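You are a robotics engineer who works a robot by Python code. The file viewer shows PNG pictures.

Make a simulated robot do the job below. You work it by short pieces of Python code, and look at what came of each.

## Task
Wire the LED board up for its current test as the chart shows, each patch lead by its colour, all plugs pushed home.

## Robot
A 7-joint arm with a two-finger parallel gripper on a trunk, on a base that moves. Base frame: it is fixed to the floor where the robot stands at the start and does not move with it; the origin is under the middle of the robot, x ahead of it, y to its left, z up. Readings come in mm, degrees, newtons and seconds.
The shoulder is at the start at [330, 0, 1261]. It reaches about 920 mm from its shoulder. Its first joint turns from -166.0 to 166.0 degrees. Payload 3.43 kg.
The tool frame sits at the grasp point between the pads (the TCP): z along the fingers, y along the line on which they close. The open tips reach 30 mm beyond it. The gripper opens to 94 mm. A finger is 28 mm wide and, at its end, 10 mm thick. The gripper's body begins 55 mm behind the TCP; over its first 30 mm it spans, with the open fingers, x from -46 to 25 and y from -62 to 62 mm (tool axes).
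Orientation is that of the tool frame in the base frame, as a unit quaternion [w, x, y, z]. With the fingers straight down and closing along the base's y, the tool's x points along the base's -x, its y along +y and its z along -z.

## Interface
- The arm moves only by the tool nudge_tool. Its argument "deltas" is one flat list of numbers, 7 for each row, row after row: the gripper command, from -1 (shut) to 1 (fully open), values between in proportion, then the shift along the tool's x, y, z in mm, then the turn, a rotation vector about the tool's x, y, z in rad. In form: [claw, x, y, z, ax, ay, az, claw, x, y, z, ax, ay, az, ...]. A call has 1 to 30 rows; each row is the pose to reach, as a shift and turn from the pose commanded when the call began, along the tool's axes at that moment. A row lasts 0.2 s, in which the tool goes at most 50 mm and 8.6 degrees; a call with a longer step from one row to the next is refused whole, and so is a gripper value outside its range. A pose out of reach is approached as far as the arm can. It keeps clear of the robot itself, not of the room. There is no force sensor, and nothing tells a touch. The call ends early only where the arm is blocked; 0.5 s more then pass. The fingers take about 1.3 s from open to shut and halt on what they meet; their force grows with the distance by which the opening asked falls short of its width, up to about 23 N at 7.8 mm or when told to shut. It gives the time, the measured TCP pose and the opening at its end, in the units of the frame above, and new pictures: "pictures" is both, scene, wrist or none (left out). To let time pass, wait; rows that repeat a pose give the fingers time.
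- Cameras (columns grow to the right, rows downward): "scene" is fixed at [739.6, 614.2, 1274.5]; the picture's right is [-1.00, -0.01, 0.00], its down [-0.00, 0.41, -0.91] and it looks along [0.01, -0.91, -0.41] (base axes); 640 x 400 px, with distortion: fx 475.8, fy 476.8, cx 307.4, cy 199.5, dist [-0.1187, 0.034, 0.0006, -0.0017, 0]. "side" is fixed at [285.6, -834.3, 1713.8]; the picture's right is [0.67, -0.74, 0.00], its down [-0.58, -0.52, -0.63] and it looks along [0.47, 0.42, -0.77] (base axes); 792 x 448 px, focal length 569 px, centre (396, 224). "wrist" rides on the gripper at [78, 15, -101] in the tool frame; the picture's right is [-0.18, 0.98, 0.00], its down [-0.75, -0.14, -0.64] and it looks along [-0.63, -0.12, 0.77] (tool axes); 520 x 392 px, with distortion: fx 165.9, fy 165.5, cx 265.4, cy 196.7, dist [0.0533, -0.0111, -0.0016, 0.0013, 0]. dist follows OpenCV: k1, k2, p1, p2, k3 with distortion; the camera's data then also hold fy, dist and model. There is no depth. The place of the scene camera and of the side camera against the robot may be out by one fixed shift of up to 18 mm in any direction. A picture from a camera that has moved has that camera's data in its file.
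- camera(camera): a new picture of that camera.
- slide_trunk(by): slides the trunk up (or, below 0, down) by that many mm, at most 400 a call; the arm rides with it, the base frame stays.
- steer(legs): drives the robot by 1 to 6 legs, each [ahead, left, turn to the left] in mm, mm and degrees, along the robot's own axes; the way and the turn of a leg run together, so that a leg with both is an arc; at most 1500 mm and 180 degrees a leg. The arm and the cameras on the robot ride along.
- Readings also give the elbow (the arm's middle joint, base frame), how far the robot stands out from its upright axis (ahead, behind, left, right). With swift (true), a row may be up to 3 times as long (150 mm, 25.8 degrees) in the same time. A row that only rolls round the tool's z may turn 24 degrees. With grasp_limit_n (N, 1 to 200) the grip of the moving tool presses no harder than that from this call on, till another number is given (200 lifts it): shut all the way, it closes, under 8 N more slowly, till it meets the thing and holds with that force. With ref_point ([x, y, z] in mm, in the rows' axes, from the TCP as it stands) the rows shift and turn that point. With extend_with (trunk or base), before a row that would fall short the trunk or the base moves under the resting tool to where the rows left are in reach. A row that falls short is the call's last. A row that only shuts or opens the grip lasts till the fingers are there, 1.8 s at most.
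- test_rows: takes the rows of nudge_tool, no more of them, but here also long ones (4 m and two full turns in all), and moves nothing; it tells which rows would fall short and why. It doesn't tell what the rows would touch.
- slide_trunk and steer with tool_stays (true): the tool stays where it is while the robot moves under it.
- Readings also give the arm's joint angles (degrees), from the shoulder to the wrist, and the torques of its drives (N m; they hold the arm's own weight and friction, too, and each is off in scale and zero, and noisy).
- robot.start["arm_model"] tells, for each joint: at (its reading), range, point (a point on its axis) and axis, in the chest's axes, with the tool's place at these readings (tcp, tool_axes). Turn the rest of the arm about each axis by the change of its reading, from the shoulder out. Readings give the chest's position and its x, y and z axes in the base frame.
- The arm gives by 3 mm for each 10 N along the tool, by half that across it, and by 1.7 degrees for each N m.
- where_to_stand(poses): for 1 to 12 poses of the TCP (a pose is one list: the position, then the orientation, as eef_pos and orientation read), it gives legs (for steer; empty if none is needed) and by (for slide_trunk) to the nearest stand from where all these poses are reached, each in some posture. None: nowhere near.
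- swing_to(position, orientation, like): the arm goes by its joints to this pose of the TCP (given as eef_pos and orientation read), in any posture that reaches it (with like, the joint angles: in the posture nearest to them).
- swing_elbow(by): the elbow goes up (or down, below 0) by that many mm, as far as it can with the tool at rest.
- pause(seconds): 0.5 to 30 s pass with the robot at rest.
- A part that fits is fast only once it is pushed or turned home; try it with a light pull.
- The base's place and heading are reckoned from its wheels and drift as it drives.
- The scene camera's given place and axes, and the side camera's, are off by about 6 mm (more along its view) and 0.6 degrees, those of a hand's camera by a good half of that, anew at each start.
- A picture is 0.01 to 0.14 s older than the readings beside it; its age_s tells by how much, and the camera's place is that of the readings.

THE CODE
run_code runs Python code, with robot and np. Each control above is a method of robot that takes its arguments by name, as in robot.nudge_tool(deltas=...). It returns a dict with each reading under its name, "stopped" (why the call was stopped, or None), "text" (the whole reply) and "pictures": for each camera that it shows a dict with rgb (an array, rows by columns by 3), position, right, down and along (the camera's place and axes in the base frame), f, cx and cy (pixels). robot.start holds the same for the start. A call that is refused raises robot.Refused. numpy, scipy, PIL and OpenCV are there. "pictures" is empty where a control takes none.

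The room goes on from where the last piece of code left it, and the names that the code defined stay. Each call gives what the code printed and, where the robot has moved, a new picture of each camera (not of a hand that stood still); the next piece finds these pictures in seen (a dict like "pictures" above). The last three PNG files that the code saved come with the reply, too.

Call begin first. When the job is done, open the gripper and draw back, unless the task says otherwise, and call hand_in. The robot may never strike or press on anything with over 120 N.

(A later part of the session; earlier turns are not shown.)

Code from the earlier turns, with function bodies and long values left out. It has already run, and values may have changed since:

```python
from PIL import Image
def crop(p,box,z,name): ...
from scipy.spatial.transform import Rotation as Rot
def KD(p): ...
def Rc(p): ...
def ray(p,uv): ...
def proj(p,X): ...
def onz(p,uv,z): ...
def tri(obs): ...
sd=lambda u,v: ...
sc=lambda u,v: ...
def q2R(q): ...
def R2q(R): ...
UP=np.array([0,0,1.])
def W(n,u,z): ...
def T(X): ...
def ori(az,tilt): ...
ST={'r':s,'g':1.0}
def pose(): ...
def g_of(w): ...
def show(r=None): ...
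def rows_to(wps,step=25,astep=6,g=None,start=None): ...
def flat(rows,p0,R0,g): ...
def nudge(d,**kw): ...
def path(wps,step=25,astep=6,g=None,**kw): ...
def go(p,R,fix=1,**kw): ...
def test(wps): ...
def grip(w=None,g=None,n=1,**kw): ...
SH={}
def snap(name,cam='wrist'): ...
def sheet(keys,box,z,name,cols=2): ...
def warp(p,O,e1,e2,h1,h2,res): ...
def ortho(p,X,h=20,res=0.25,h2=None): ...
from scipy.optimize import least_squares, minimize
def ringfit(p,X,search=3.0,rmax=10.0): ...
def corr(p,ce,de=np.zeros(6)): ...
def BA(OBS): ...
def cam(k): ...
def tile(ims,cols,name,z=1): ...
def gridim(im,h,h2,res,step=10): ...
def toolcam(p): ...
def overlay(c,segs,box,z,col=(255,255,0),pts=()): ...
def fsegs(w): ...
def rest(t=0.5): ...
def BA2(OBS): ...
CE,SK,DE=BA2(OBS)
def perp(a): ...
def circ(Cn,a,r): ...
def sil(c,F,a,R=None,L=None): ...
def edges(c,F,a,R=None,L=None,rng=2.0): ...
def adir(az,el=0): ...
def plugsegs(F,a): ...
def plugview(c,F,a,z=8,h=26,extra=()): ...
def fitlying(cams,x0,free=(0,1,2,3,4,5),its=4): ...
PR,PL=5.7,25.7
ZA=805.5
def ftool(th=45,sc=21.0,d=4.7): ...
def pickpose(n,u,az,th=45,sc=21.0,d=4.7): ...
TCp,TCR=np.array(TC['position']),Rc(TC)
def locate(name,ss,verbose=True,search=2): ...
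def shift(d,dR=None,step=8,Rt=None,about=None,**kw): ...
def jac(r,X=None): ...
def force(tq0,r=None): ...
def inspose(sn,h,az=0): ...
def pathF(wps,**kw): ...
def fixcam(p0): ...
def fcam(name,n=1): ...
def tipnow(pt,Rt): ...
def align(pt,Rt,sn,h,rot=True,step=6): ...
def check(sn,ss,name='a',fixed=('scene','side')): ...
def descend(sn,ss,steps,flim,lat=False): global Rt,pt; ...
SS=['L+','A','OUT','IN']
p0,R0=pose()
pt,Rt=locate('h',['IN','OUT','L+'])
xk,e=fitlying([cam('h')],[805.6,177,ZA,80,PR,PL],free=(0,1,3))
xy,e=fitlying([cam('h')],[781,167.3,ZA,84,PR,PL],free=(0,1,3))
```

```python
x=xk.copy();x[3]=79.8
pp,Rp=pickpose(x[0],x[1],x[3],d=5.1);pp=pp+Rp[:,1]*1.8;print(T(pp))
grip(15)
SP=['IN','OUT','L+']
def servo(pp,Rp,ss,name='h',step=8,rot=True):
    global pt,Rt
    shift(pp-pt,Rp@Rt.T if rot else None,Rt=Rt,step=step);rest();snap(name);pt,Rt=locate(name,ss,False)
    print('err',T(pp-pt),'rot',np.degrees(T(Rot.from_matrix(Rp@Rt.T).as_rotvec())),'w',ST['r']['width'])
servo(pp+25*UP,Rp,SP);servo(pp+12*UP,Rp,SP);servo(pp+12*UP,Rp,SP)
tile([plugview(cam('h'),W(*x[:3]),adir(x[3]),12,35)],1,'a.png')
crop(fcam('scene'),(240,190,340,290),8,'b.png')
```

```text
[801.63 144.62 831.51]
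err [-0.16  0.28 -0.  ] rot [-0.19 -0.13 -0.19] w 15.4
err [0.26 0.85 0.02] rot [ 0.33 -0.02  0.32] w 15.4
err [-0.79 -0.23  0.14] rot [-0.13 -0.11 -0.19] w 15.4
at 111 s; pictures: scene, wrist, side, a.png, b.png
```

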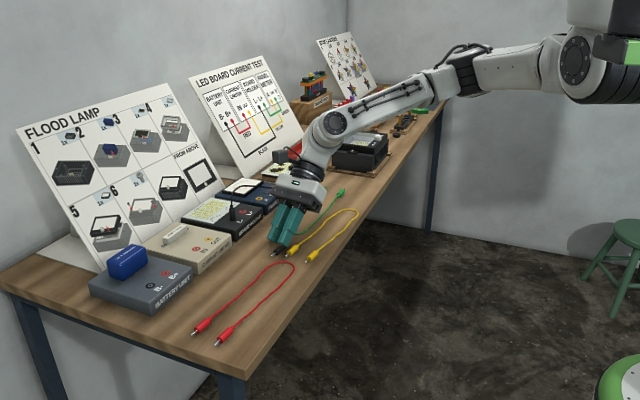

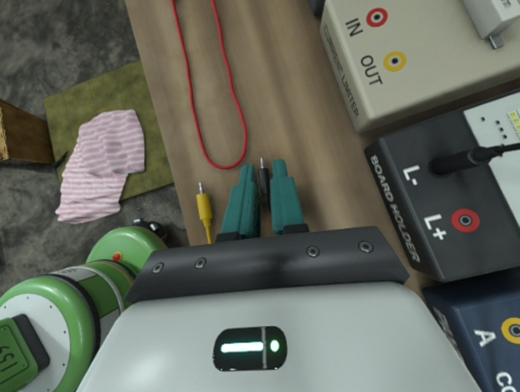

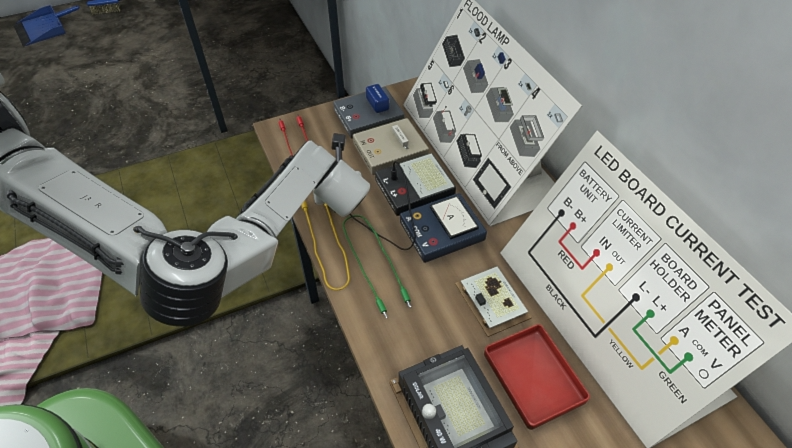

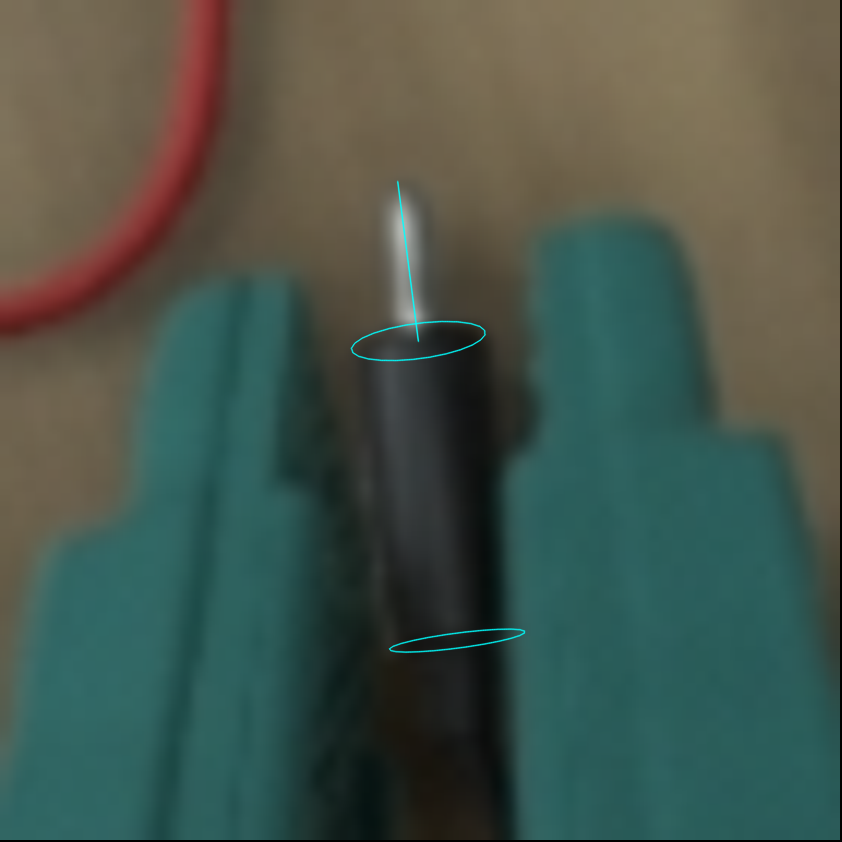

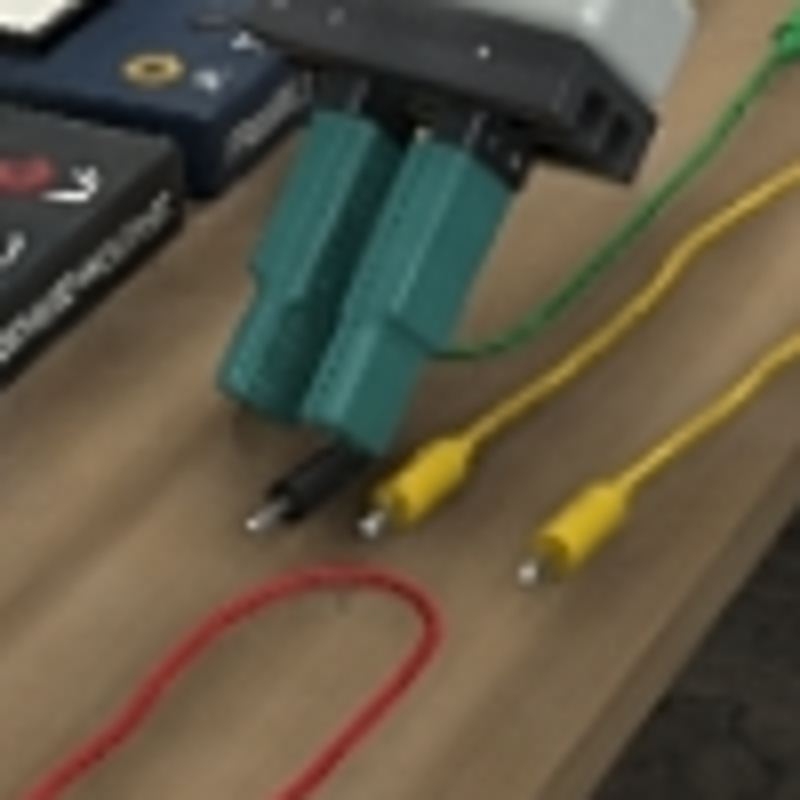

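```python
tq0=np.array(ST['r']['joint torques'])
for h in (7,3.5,0):
    servo(pp+h*UP,Rp,SP,step=3,rot=False);F=force(tq0);print(F)
    if F[2]>4:break
tile([plugview(cam('h'),W(*x[:3]),adir(x[3]),12,35)],1,'a.png')
crop(fcam('scene'),(240,190,340,290),8,'b.png')
```

```text
err [ 1.3  -0.02  0.99] rot [-0.17 -0.13 -0.25] w 15.4
[ 0.32  0.35 -0.92]
err [-0.49 -0.02 -0.43] rot [-0.17 -0.12 -0.24] w 15.4
[ 0.36  0.53 -1.07]
err [-0.71  0.01  0.43] rot [-0.18 -0.08 -0.26] w 15.4
[ 0.07  0.76 -1.01]
at 116 s; pictures: scene, wrist, side, a.png, b.png
```

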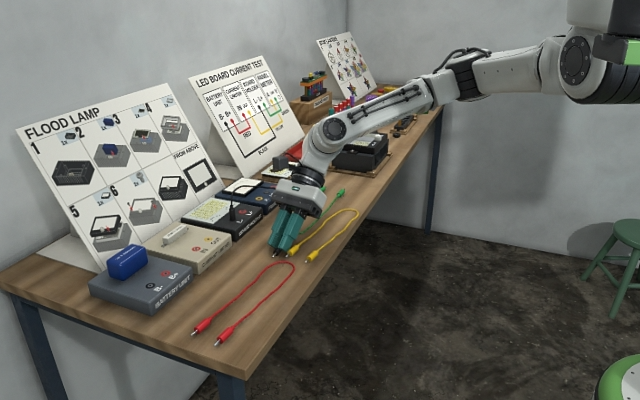

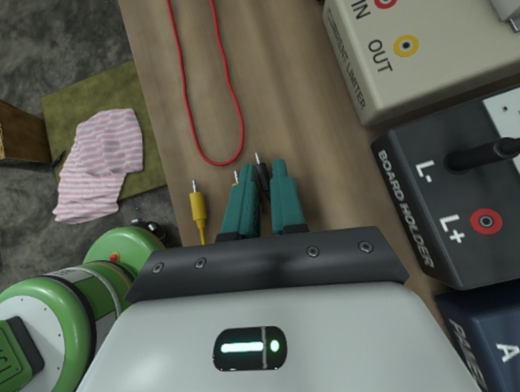

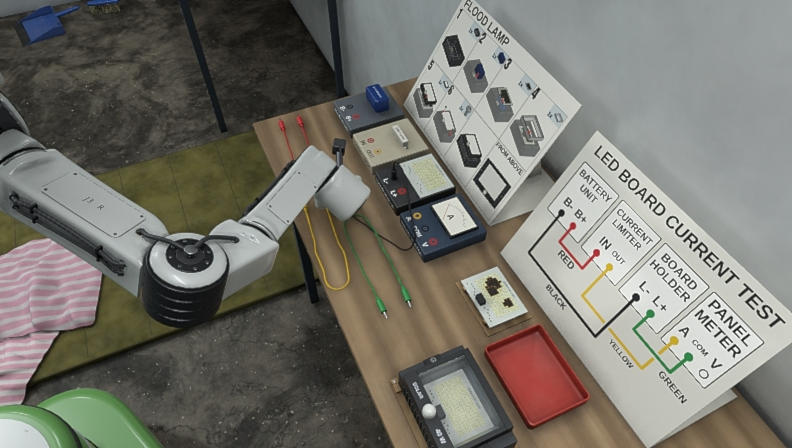

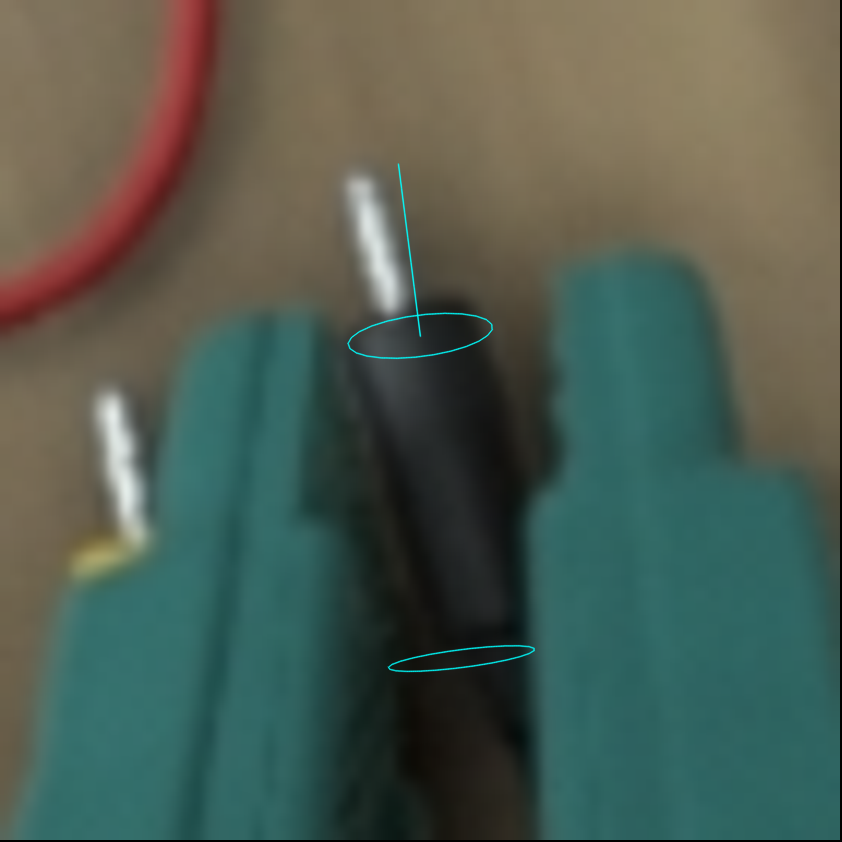

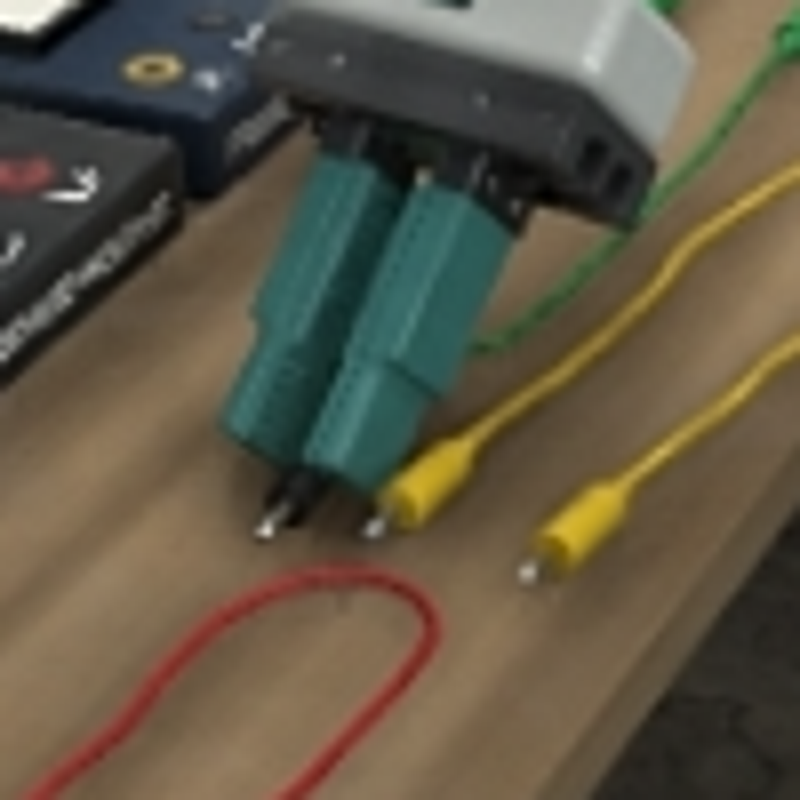

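```python
shift(0.8*adir(x[3])+0.3*UP,Rt=Rt);grip(g=-1);rest();snap('g');pt,Rt=locate('g',SP);print(ST['r']['width'],force(tq0))
Ft0,at0=ftool(45,21,ZA-(pt[2]-31.11));Ft,at=Ft0.copy(),at0.copy();print(Ft)
def handview(name,z=14,h=22):
    c=toolcam(SH[name]);uv=proj(c,np.array([4.,0,41.5]))[0];box=(int(uv[0])-h,int(uv[1])-h,int(uv[0])+h,int(uv[1])+h)
    return [overlay(c,plugsegs(Ft,at),box,z,col=(0,255,255)),overlay(c,[],box,z)]
shift(15*UP,Rt=Rt,step=5);rest();snap('g2');pt,Rt=locate('g2',SP);print(ST['r']['width'])
tile(handview('g')+handview('g2'),2,'a.png')
c=fcam('scene');tile([plugview(c,pt+Rt@Ft,Rt@at,20,18),overlay(c,[],(240,200,330,290),8)],2,'b.png')
```

```text
skip IN 0.83
locate 2 d [0.77 0.36 0.17] [ 0.04 -0.04 -0.05] res [ 0.01 -0.   -0.01  0.  ] tcp [802.17 145.71 831.5 ] read [802.65 146.2  831.8 ]
10.8 [-0.33 -0.18  0.23]
[ 4.46  0.   41.24]
locate 3 d [0.04 0.39 0.88] [ 0.01 -0.02  0.02] res [ 0.01 -0.01 -0.01  0.01  0.   -0.  ] tcp [802.17 144.8  847.24] read [803.43 144.14 847.3 ]
10.8
at 119 s; pictures: scene, wrist, side, a.png, b.png
```

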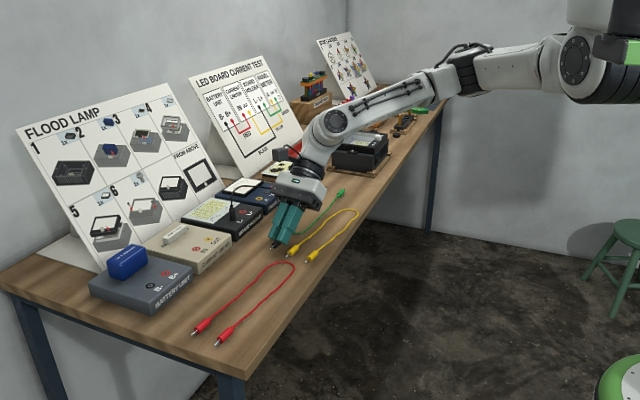

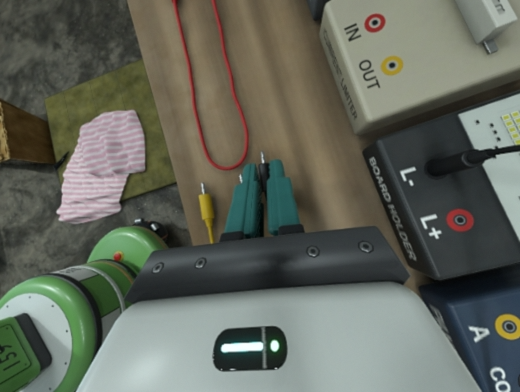

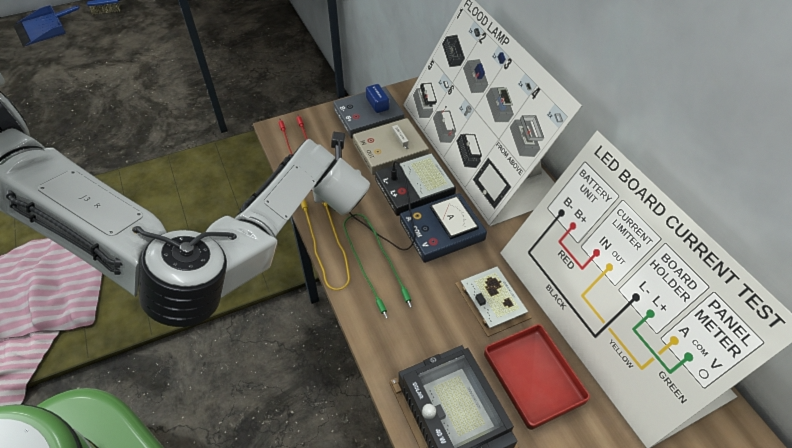

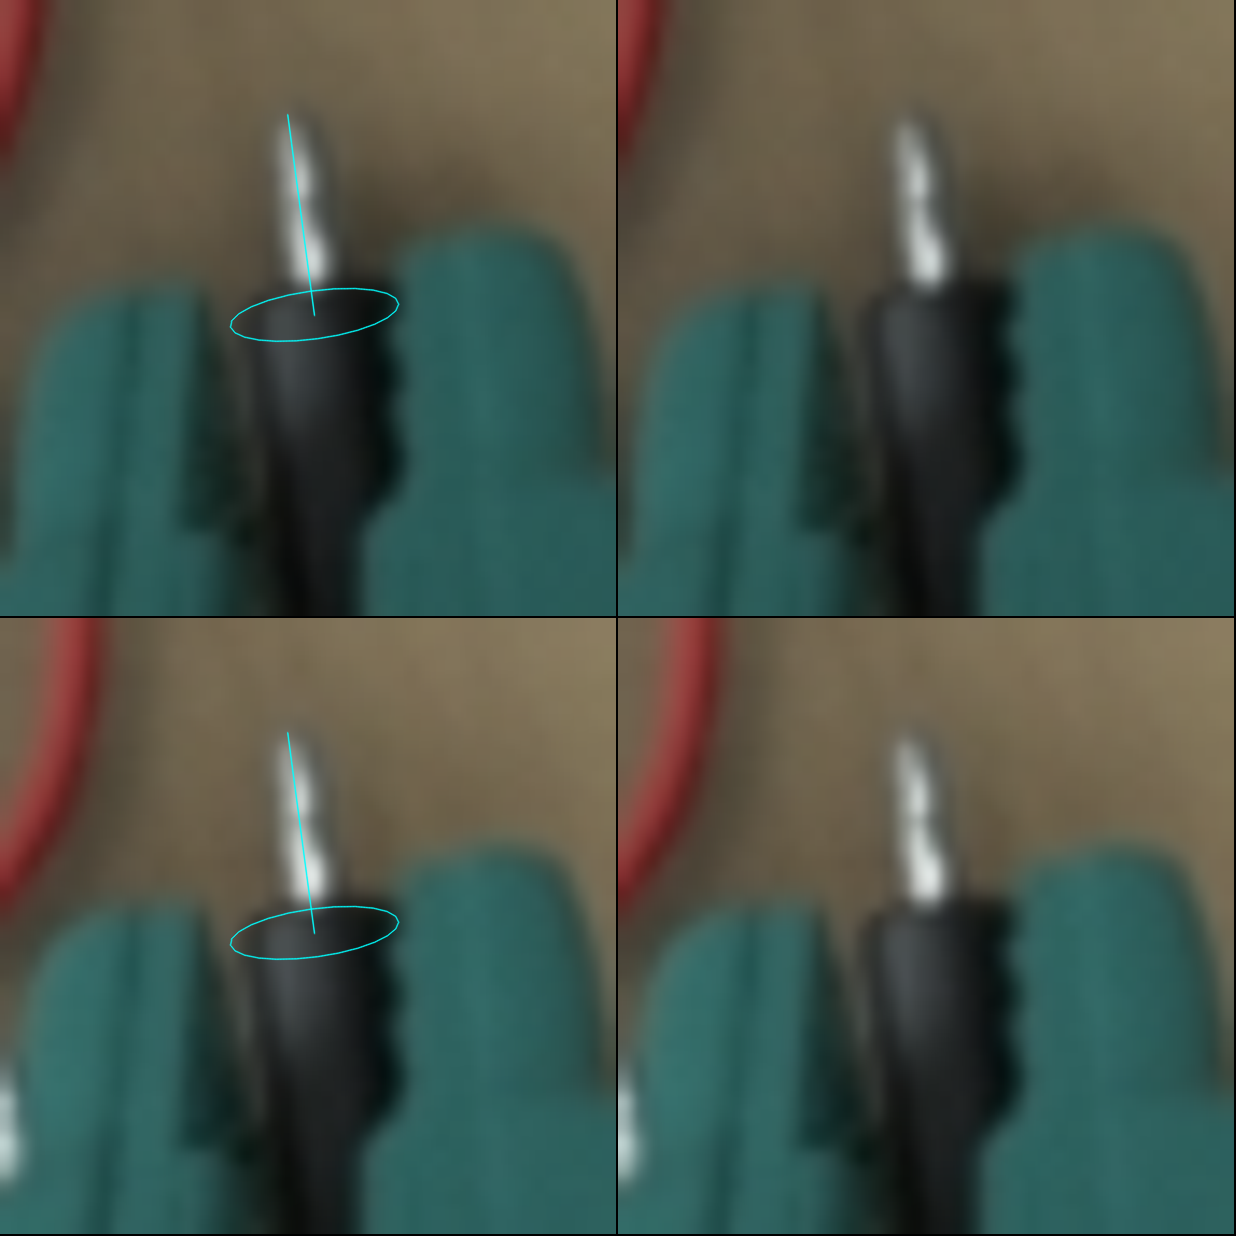

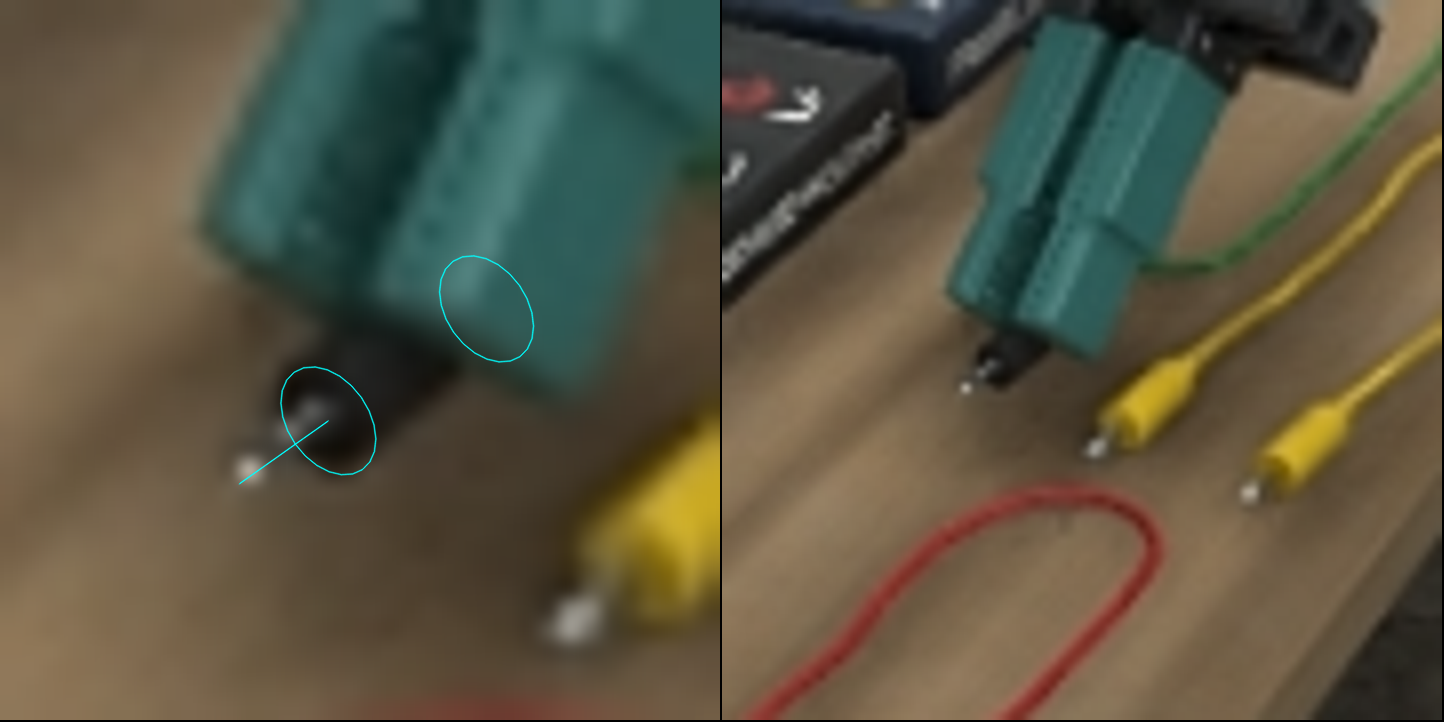

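```python
Ft=Ft+0.4*at;Ft[1]=0.7
p1,R1=inspose('B-',25)
pathF([(W(810,190,865),pose()[1]),(W(880,280,875),R1)]);rest();show()
crop(fcam('scene'),(140,130,380,310),5,'a.png');crop(fcam('side'),(270,90,490,340),4.5,'b.png')
```

```text
t 126.3 tcp(n,u,z) [853.6 279.5 907.3] zt [ 0.71  0.   -0.7 ] w 10.8 q [50.1, 98.2, -128.9, 118.5, 26.7, -66.3, 120.9] elb [591.9, -267.7, 1223.7] stopped None
at 126 s; pictures: scene, wrist, side, a.png, b.png
```

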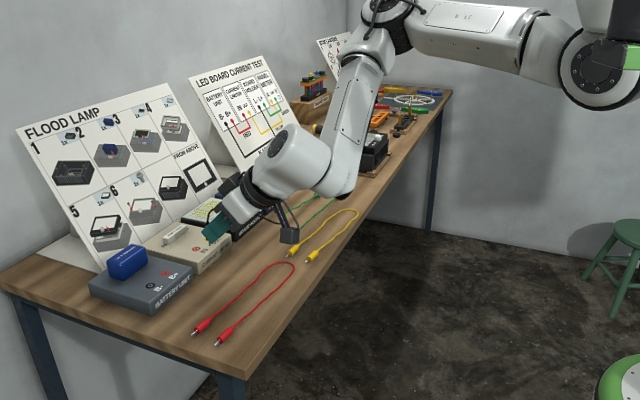

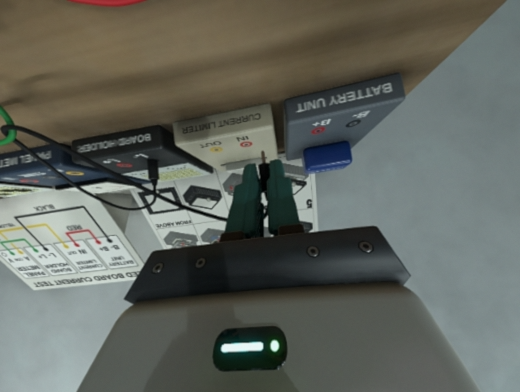

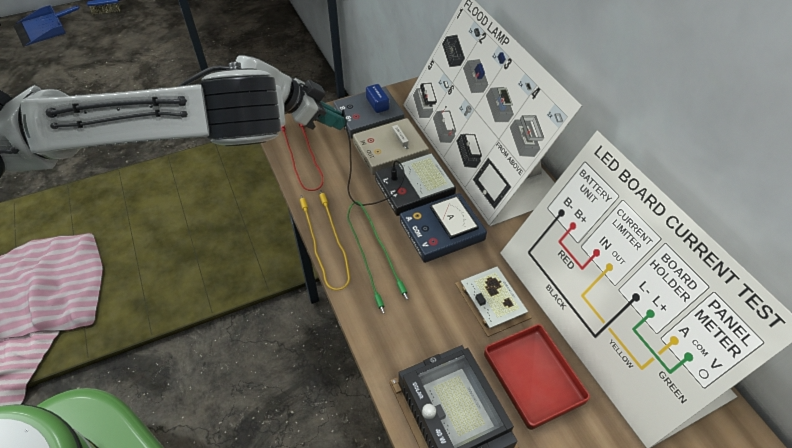

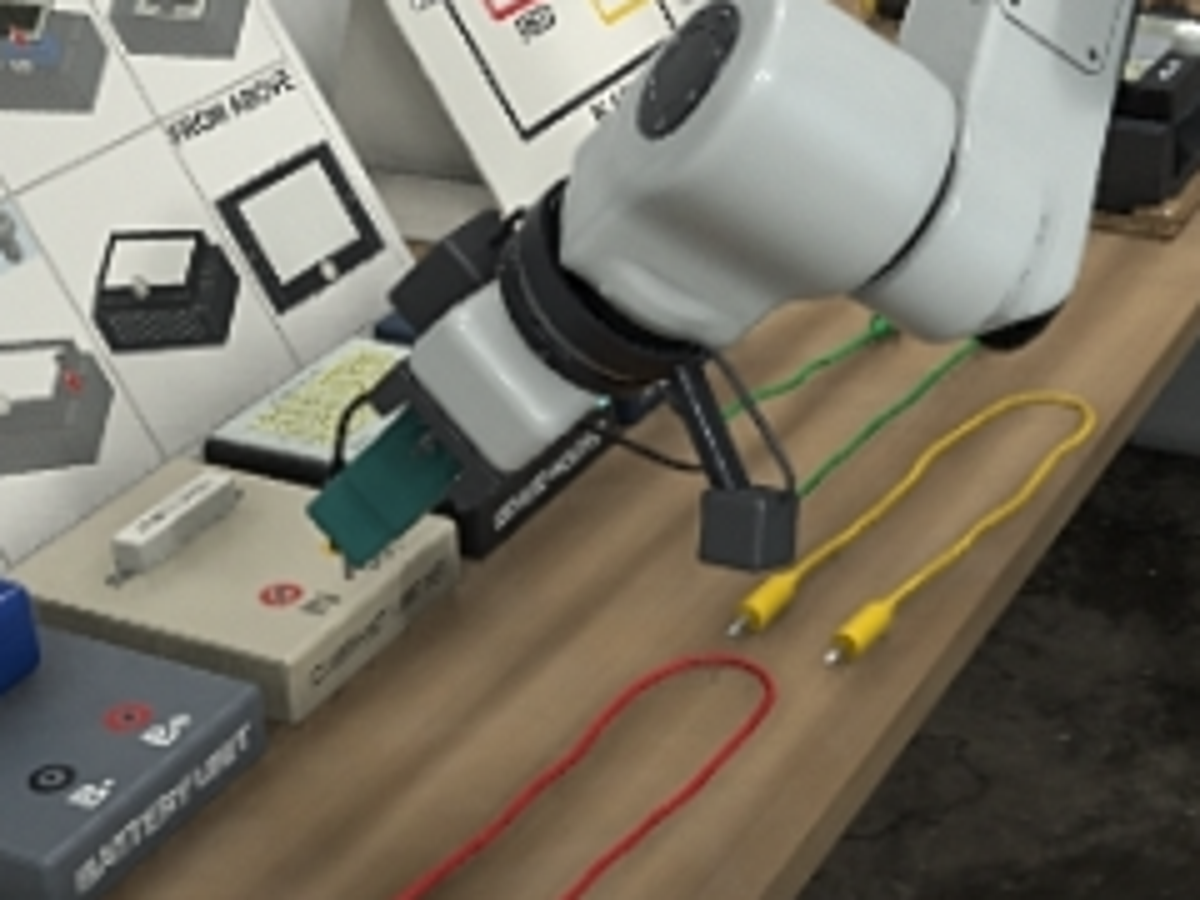

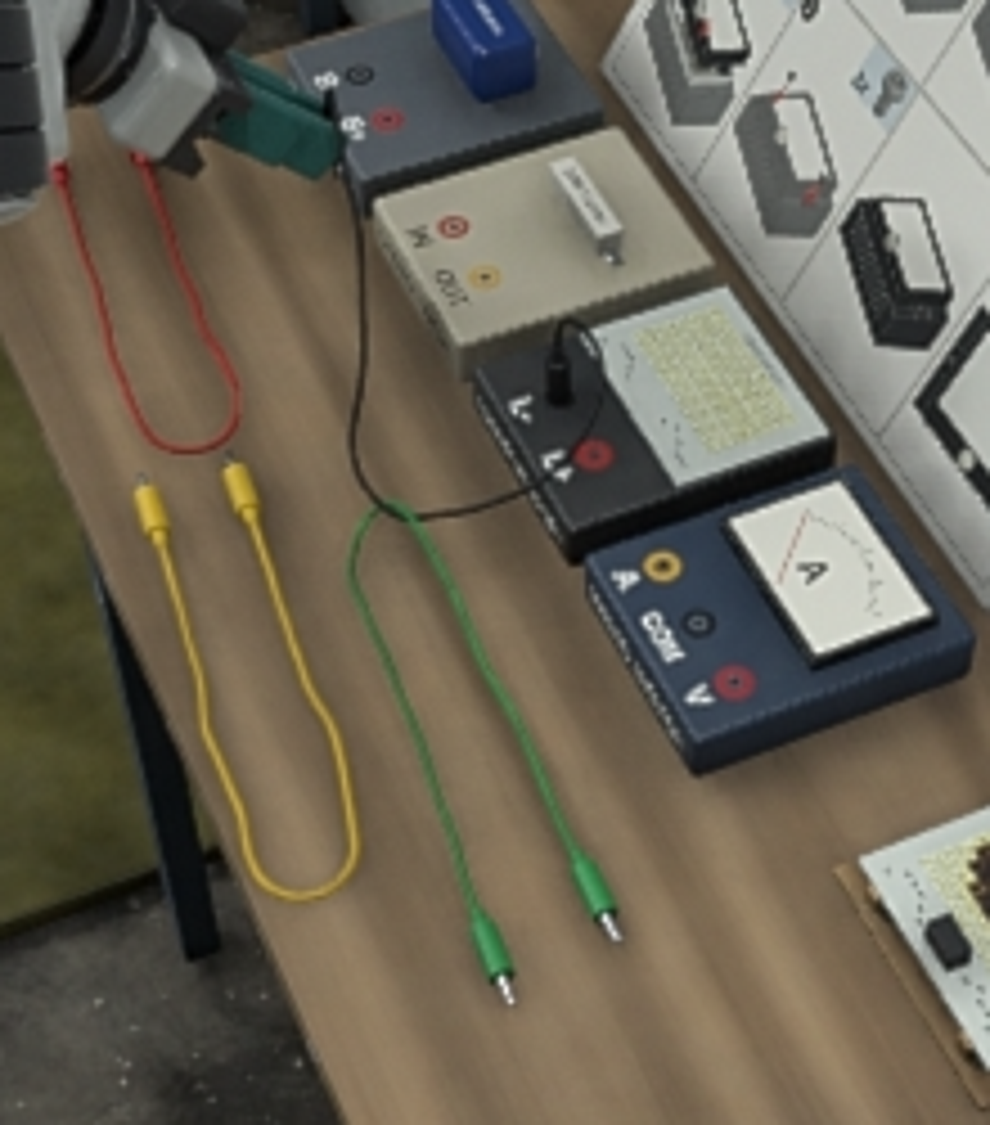

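```python
pathF([(W(905,370,875),R1),(p1+R1@Ft,R1)],step=10);rest();show();snap('a')
SS=['B-','B+','IN','OUT']
pt,Rt=locate('a',SS)
tile(handview('a'),2,'a.png')
crop(fcam('side'),(270,70,490,340),4.2,'b.png')
c=fcam('scene');tile([plugview(c,pt+Rt@Ft,Rt@at,20,18),overlay(c,[],(110,220,200,310),8)],2,'c.png')
```

```text
t 130.3 tcp(n,u,z) [906.02 386.74 902.9 ] zt [ 0.71 -0.   -0.71] w 10.8 q [34.0, 91.1, -125.2, 97.8, 34.6, -65.0, 115.3] elb [655.7, -183.5, 1195.6] stopped None
locate 4 d [0.27 0.88 0.83] [-0.   -0.02  0.06] res [ 0.04 -0.03 -0.05  0.03  0.02  0.17 -0.   -0.08] tcp [906.48 386.15 902.61] read [906.02 386.74 902.9 ]
at 131 s; pictures: scene, wrist, side, a.png, b.png, c.png
```

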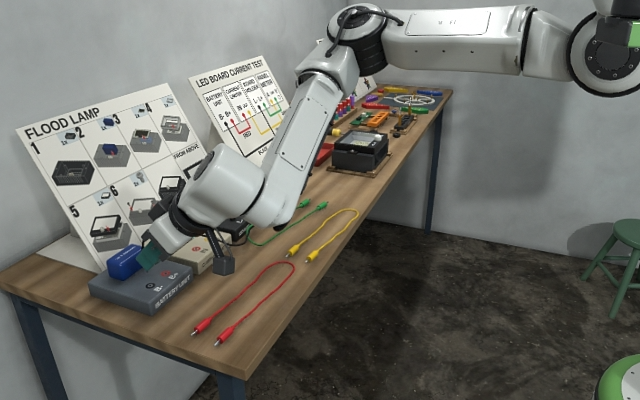

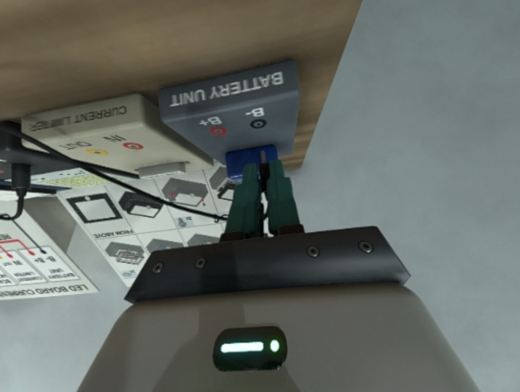

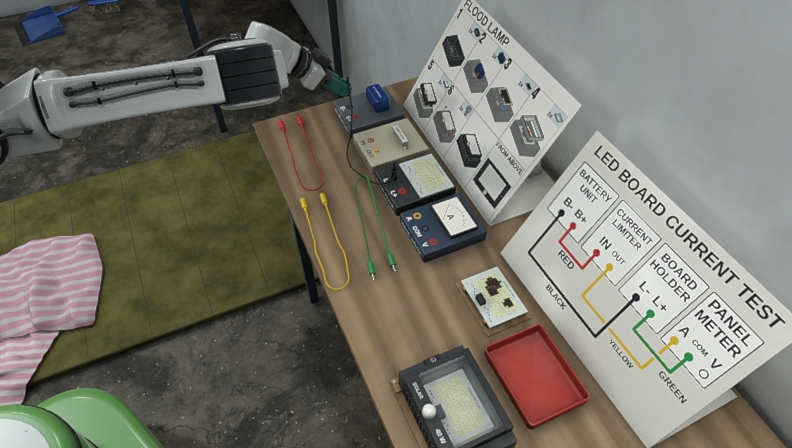

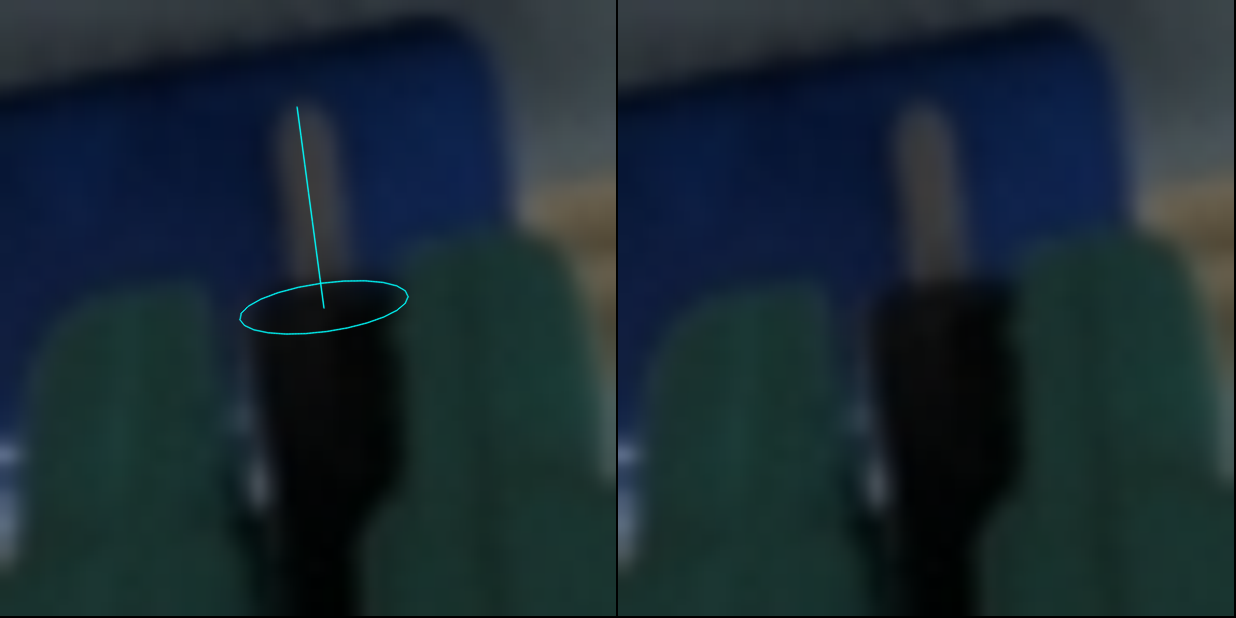

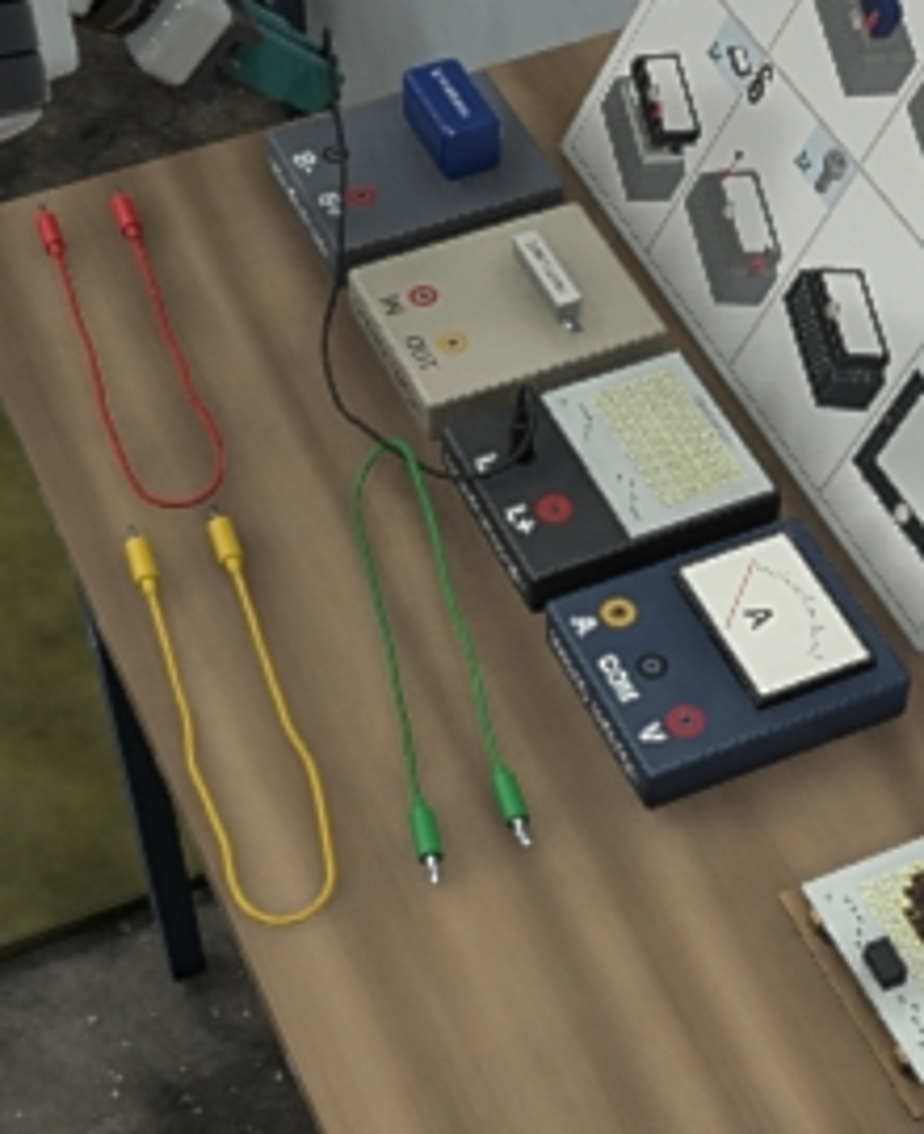

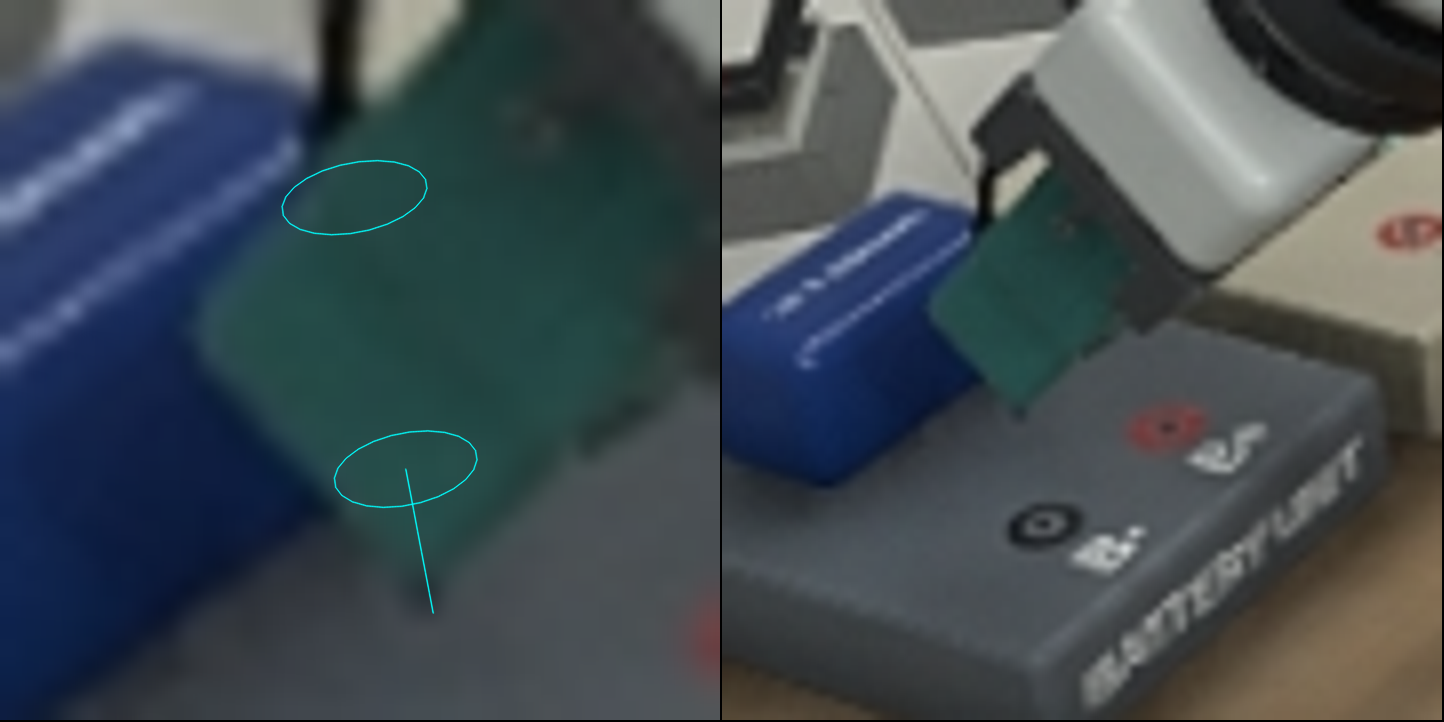

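```python
Ft[1]=0.9;at[1]=0.015;at/=np.linalg.norm(at)
def approach(sn,ss,ss2):
    global pt,Rt,tq0
    align(pt,Rt,sn,7);rest();snap('a');pt,Rt=locate('a',ss,False);print(T(tipnow(pt,Rt)-SK[sn]))
    align(pt,Rt,sn,2.5,rot=False);rest();snap('a');pt,Rt=locate('a',ss2,False);print(T(tipnow(pt,Rt)-SK[sn]))
    tq0=np.array(ST['r']['joint torques'])
S2=['B+','IN','OUT']
approach('B-',SS,S2)
descend('B-',S2,[1.5,1.5],4,lat=True)
descend('B-',S2,[1.5,1.5,1.5],5)
pt,Rt=check('B-',S2)
```

```text
[0.55 0.6  6.43]
[-1.04 -0.75  3.28]
dz 1.5 tip [ 0.37 -0.82  2.43] F [0.1  0.18 0.21] w 10.8
dz 1.5 tip [-0.36  0.59  0.16] F [ 0.71  0.1  -0.09] w 10.8
dz 1.5 tip [ 0.24 -0.19 -1.38] F [ 0.36  0.23 -0.13] w 10.8
dz 1.5 tip [-0.45 -0.63 -3.74] F [0.52 1.93 2.05] w 10.8
dz 1.5 tip [-0.68 -0.27 -4.39] F [0.38 0.81 2.49] w 10.8
skip B+ 0.37
skip IN 0.47
skip OUT 0.39
locate 0 d [0. 0. 0.] [0. 0. 0.] res [] tcp [905.49 386.   872.21] read [904.91 386.04 873.1 ]
tip-socket [-0.6  -0.25 -4.42] axis [ 0. -0. -1.] w 10.8
at 139 s; pictures: scene, wrist, side, a.png
```

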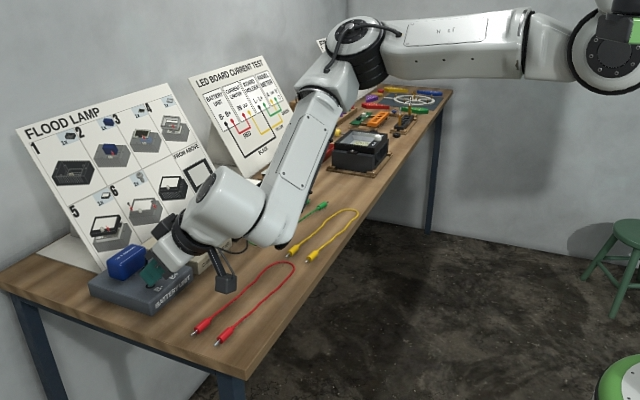

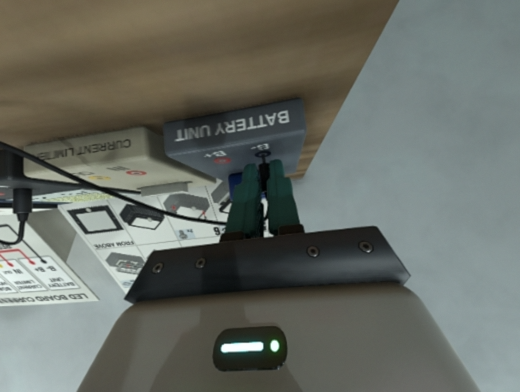

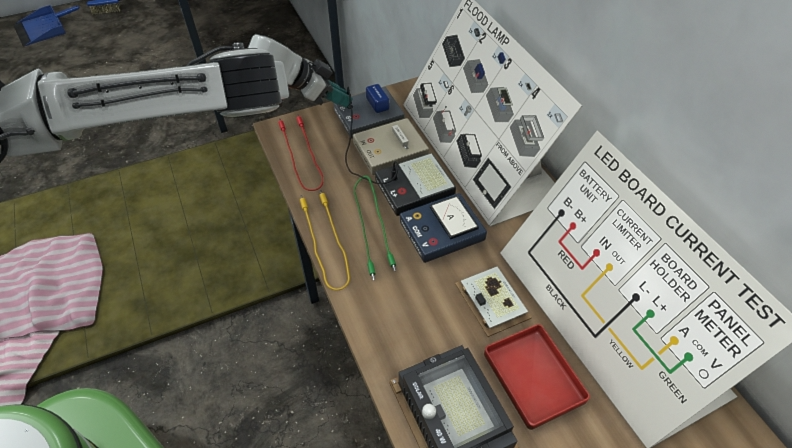

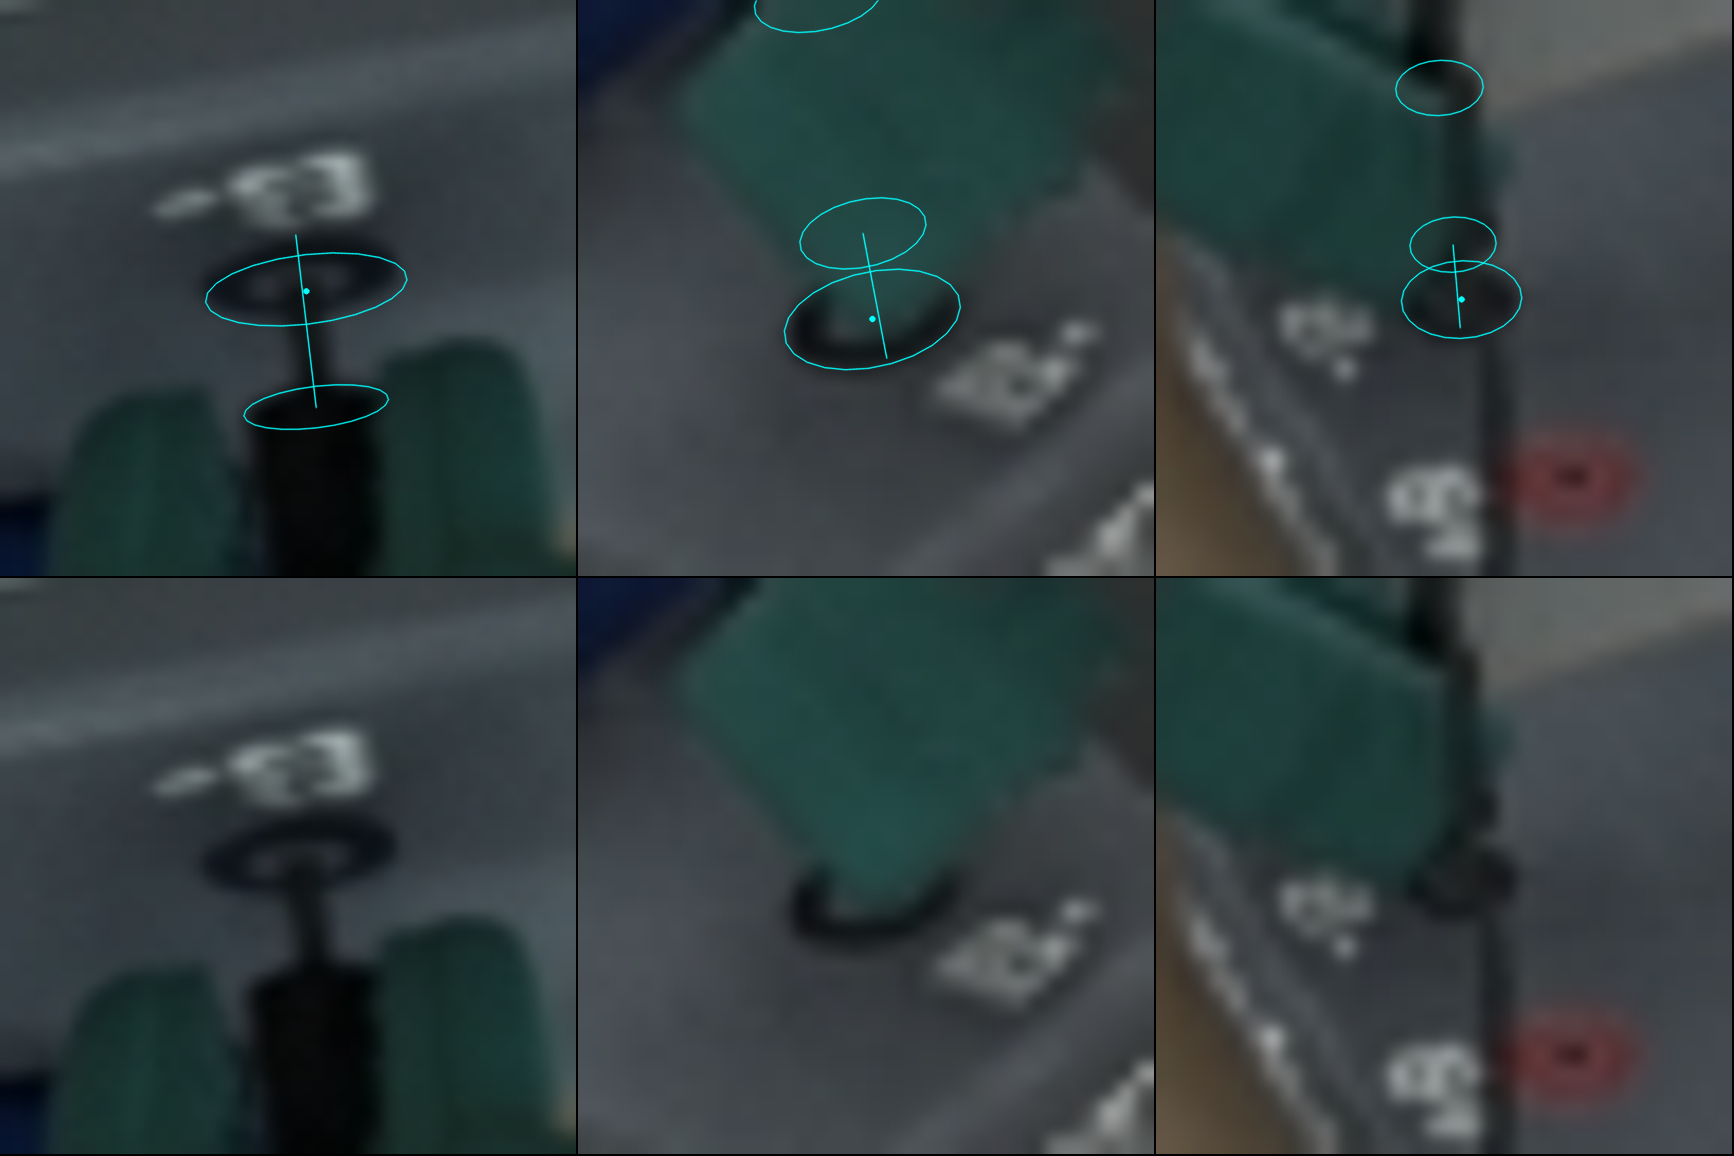

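```python
def locate(name,ss,verbose=True,search=2,qmax=0.5):
    p=SH[name];c=corr(p,CE);ob=[]
    for sn in ss:
        u0=proj(c,SK[sn])[0]
        if not(8<u0[0]<512 and 8<u0[1]<384): continue
        uv,q,Y=ringfit(c,SK[sn],search=search)
        if q<qmax and np.linalg.norm(uv-u0)<3.5: ob.append((sn,uv,0.05+q*0.4))
        elif verbose: print('skip',sn,round(q,2))
    def f(d):
        cc=corr(p,CE,d)
        return np.concatenate([(proj(cc,SK[a])[0]-uv)/sg for a,uv,sg in ob]+[d[:3]/0.6,d[3:]/np.radians(.07)])
    o=least_squares(f,np.zeros(6),x_scale=[1,1,1,.002,.002,.002],loss='soft_l1');DE[name]=o.x
    c=cam(name);Rt=Rc(c)@TCR.T;pt=c['position']-Rt@TCp
    if verbose or not ob: print('locate',len(ob),'d',T(o.x[:3]),'res',(o.fun[:2*len(ob)]),'tcp',T(pt),'read',T(p['tcp'][0]))
    return pt,Rt
descend('B-',S2,[3,3,3,2,2,2,2,2],16)
pt,Rt=check('B-',S2)
```

```text
dz 3 tip [-0.82  0.73 -6.86] F [-1.95  0.23  4.48] w 10.8
dz 3 tip [-0.67  0.31 -8.13] F [-2.18 -0.19  6.47] w 10.8
dz 3 tip [ 0.06 -0.38 -9.18] F [-1.39 -0.26  8.46] w 10.8
dz 2 tip [ -0.16  -0.06 -11.25] F [-1.93 -0.63  8.86] w 10.8
dz 2 tip [  0.31  -0.58 -12.06] F [-2.59 -1.18  9.39] w 10.8
dz 2 tip [ -0.1   -0.15 -13.46] F [ 0.58  0.09 10.13] w 10.8
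dz 2 tip [ -1.14   0.95 -13.63] F [-1.62 -0.37 14.99] w 10.8
dz 2 tip [ -0.32   0.92 -14.15] F [-0.5  -1.18 17.95] w 10.8
skip OUT 0.78
locate 2 d [-0.41  1.28  1.13] res [ 1.36 -1.09 -0.37  1.95] tcp [904.86 387.15 862.06] read [905.88 385.8  861.4 ]
tip-socket [ -0.34   0.86 -14.05] axis [ 0.02 -0.   -1.  ] w 10.7
at 148 s; pictures: scene, wrist, side, a.png
```

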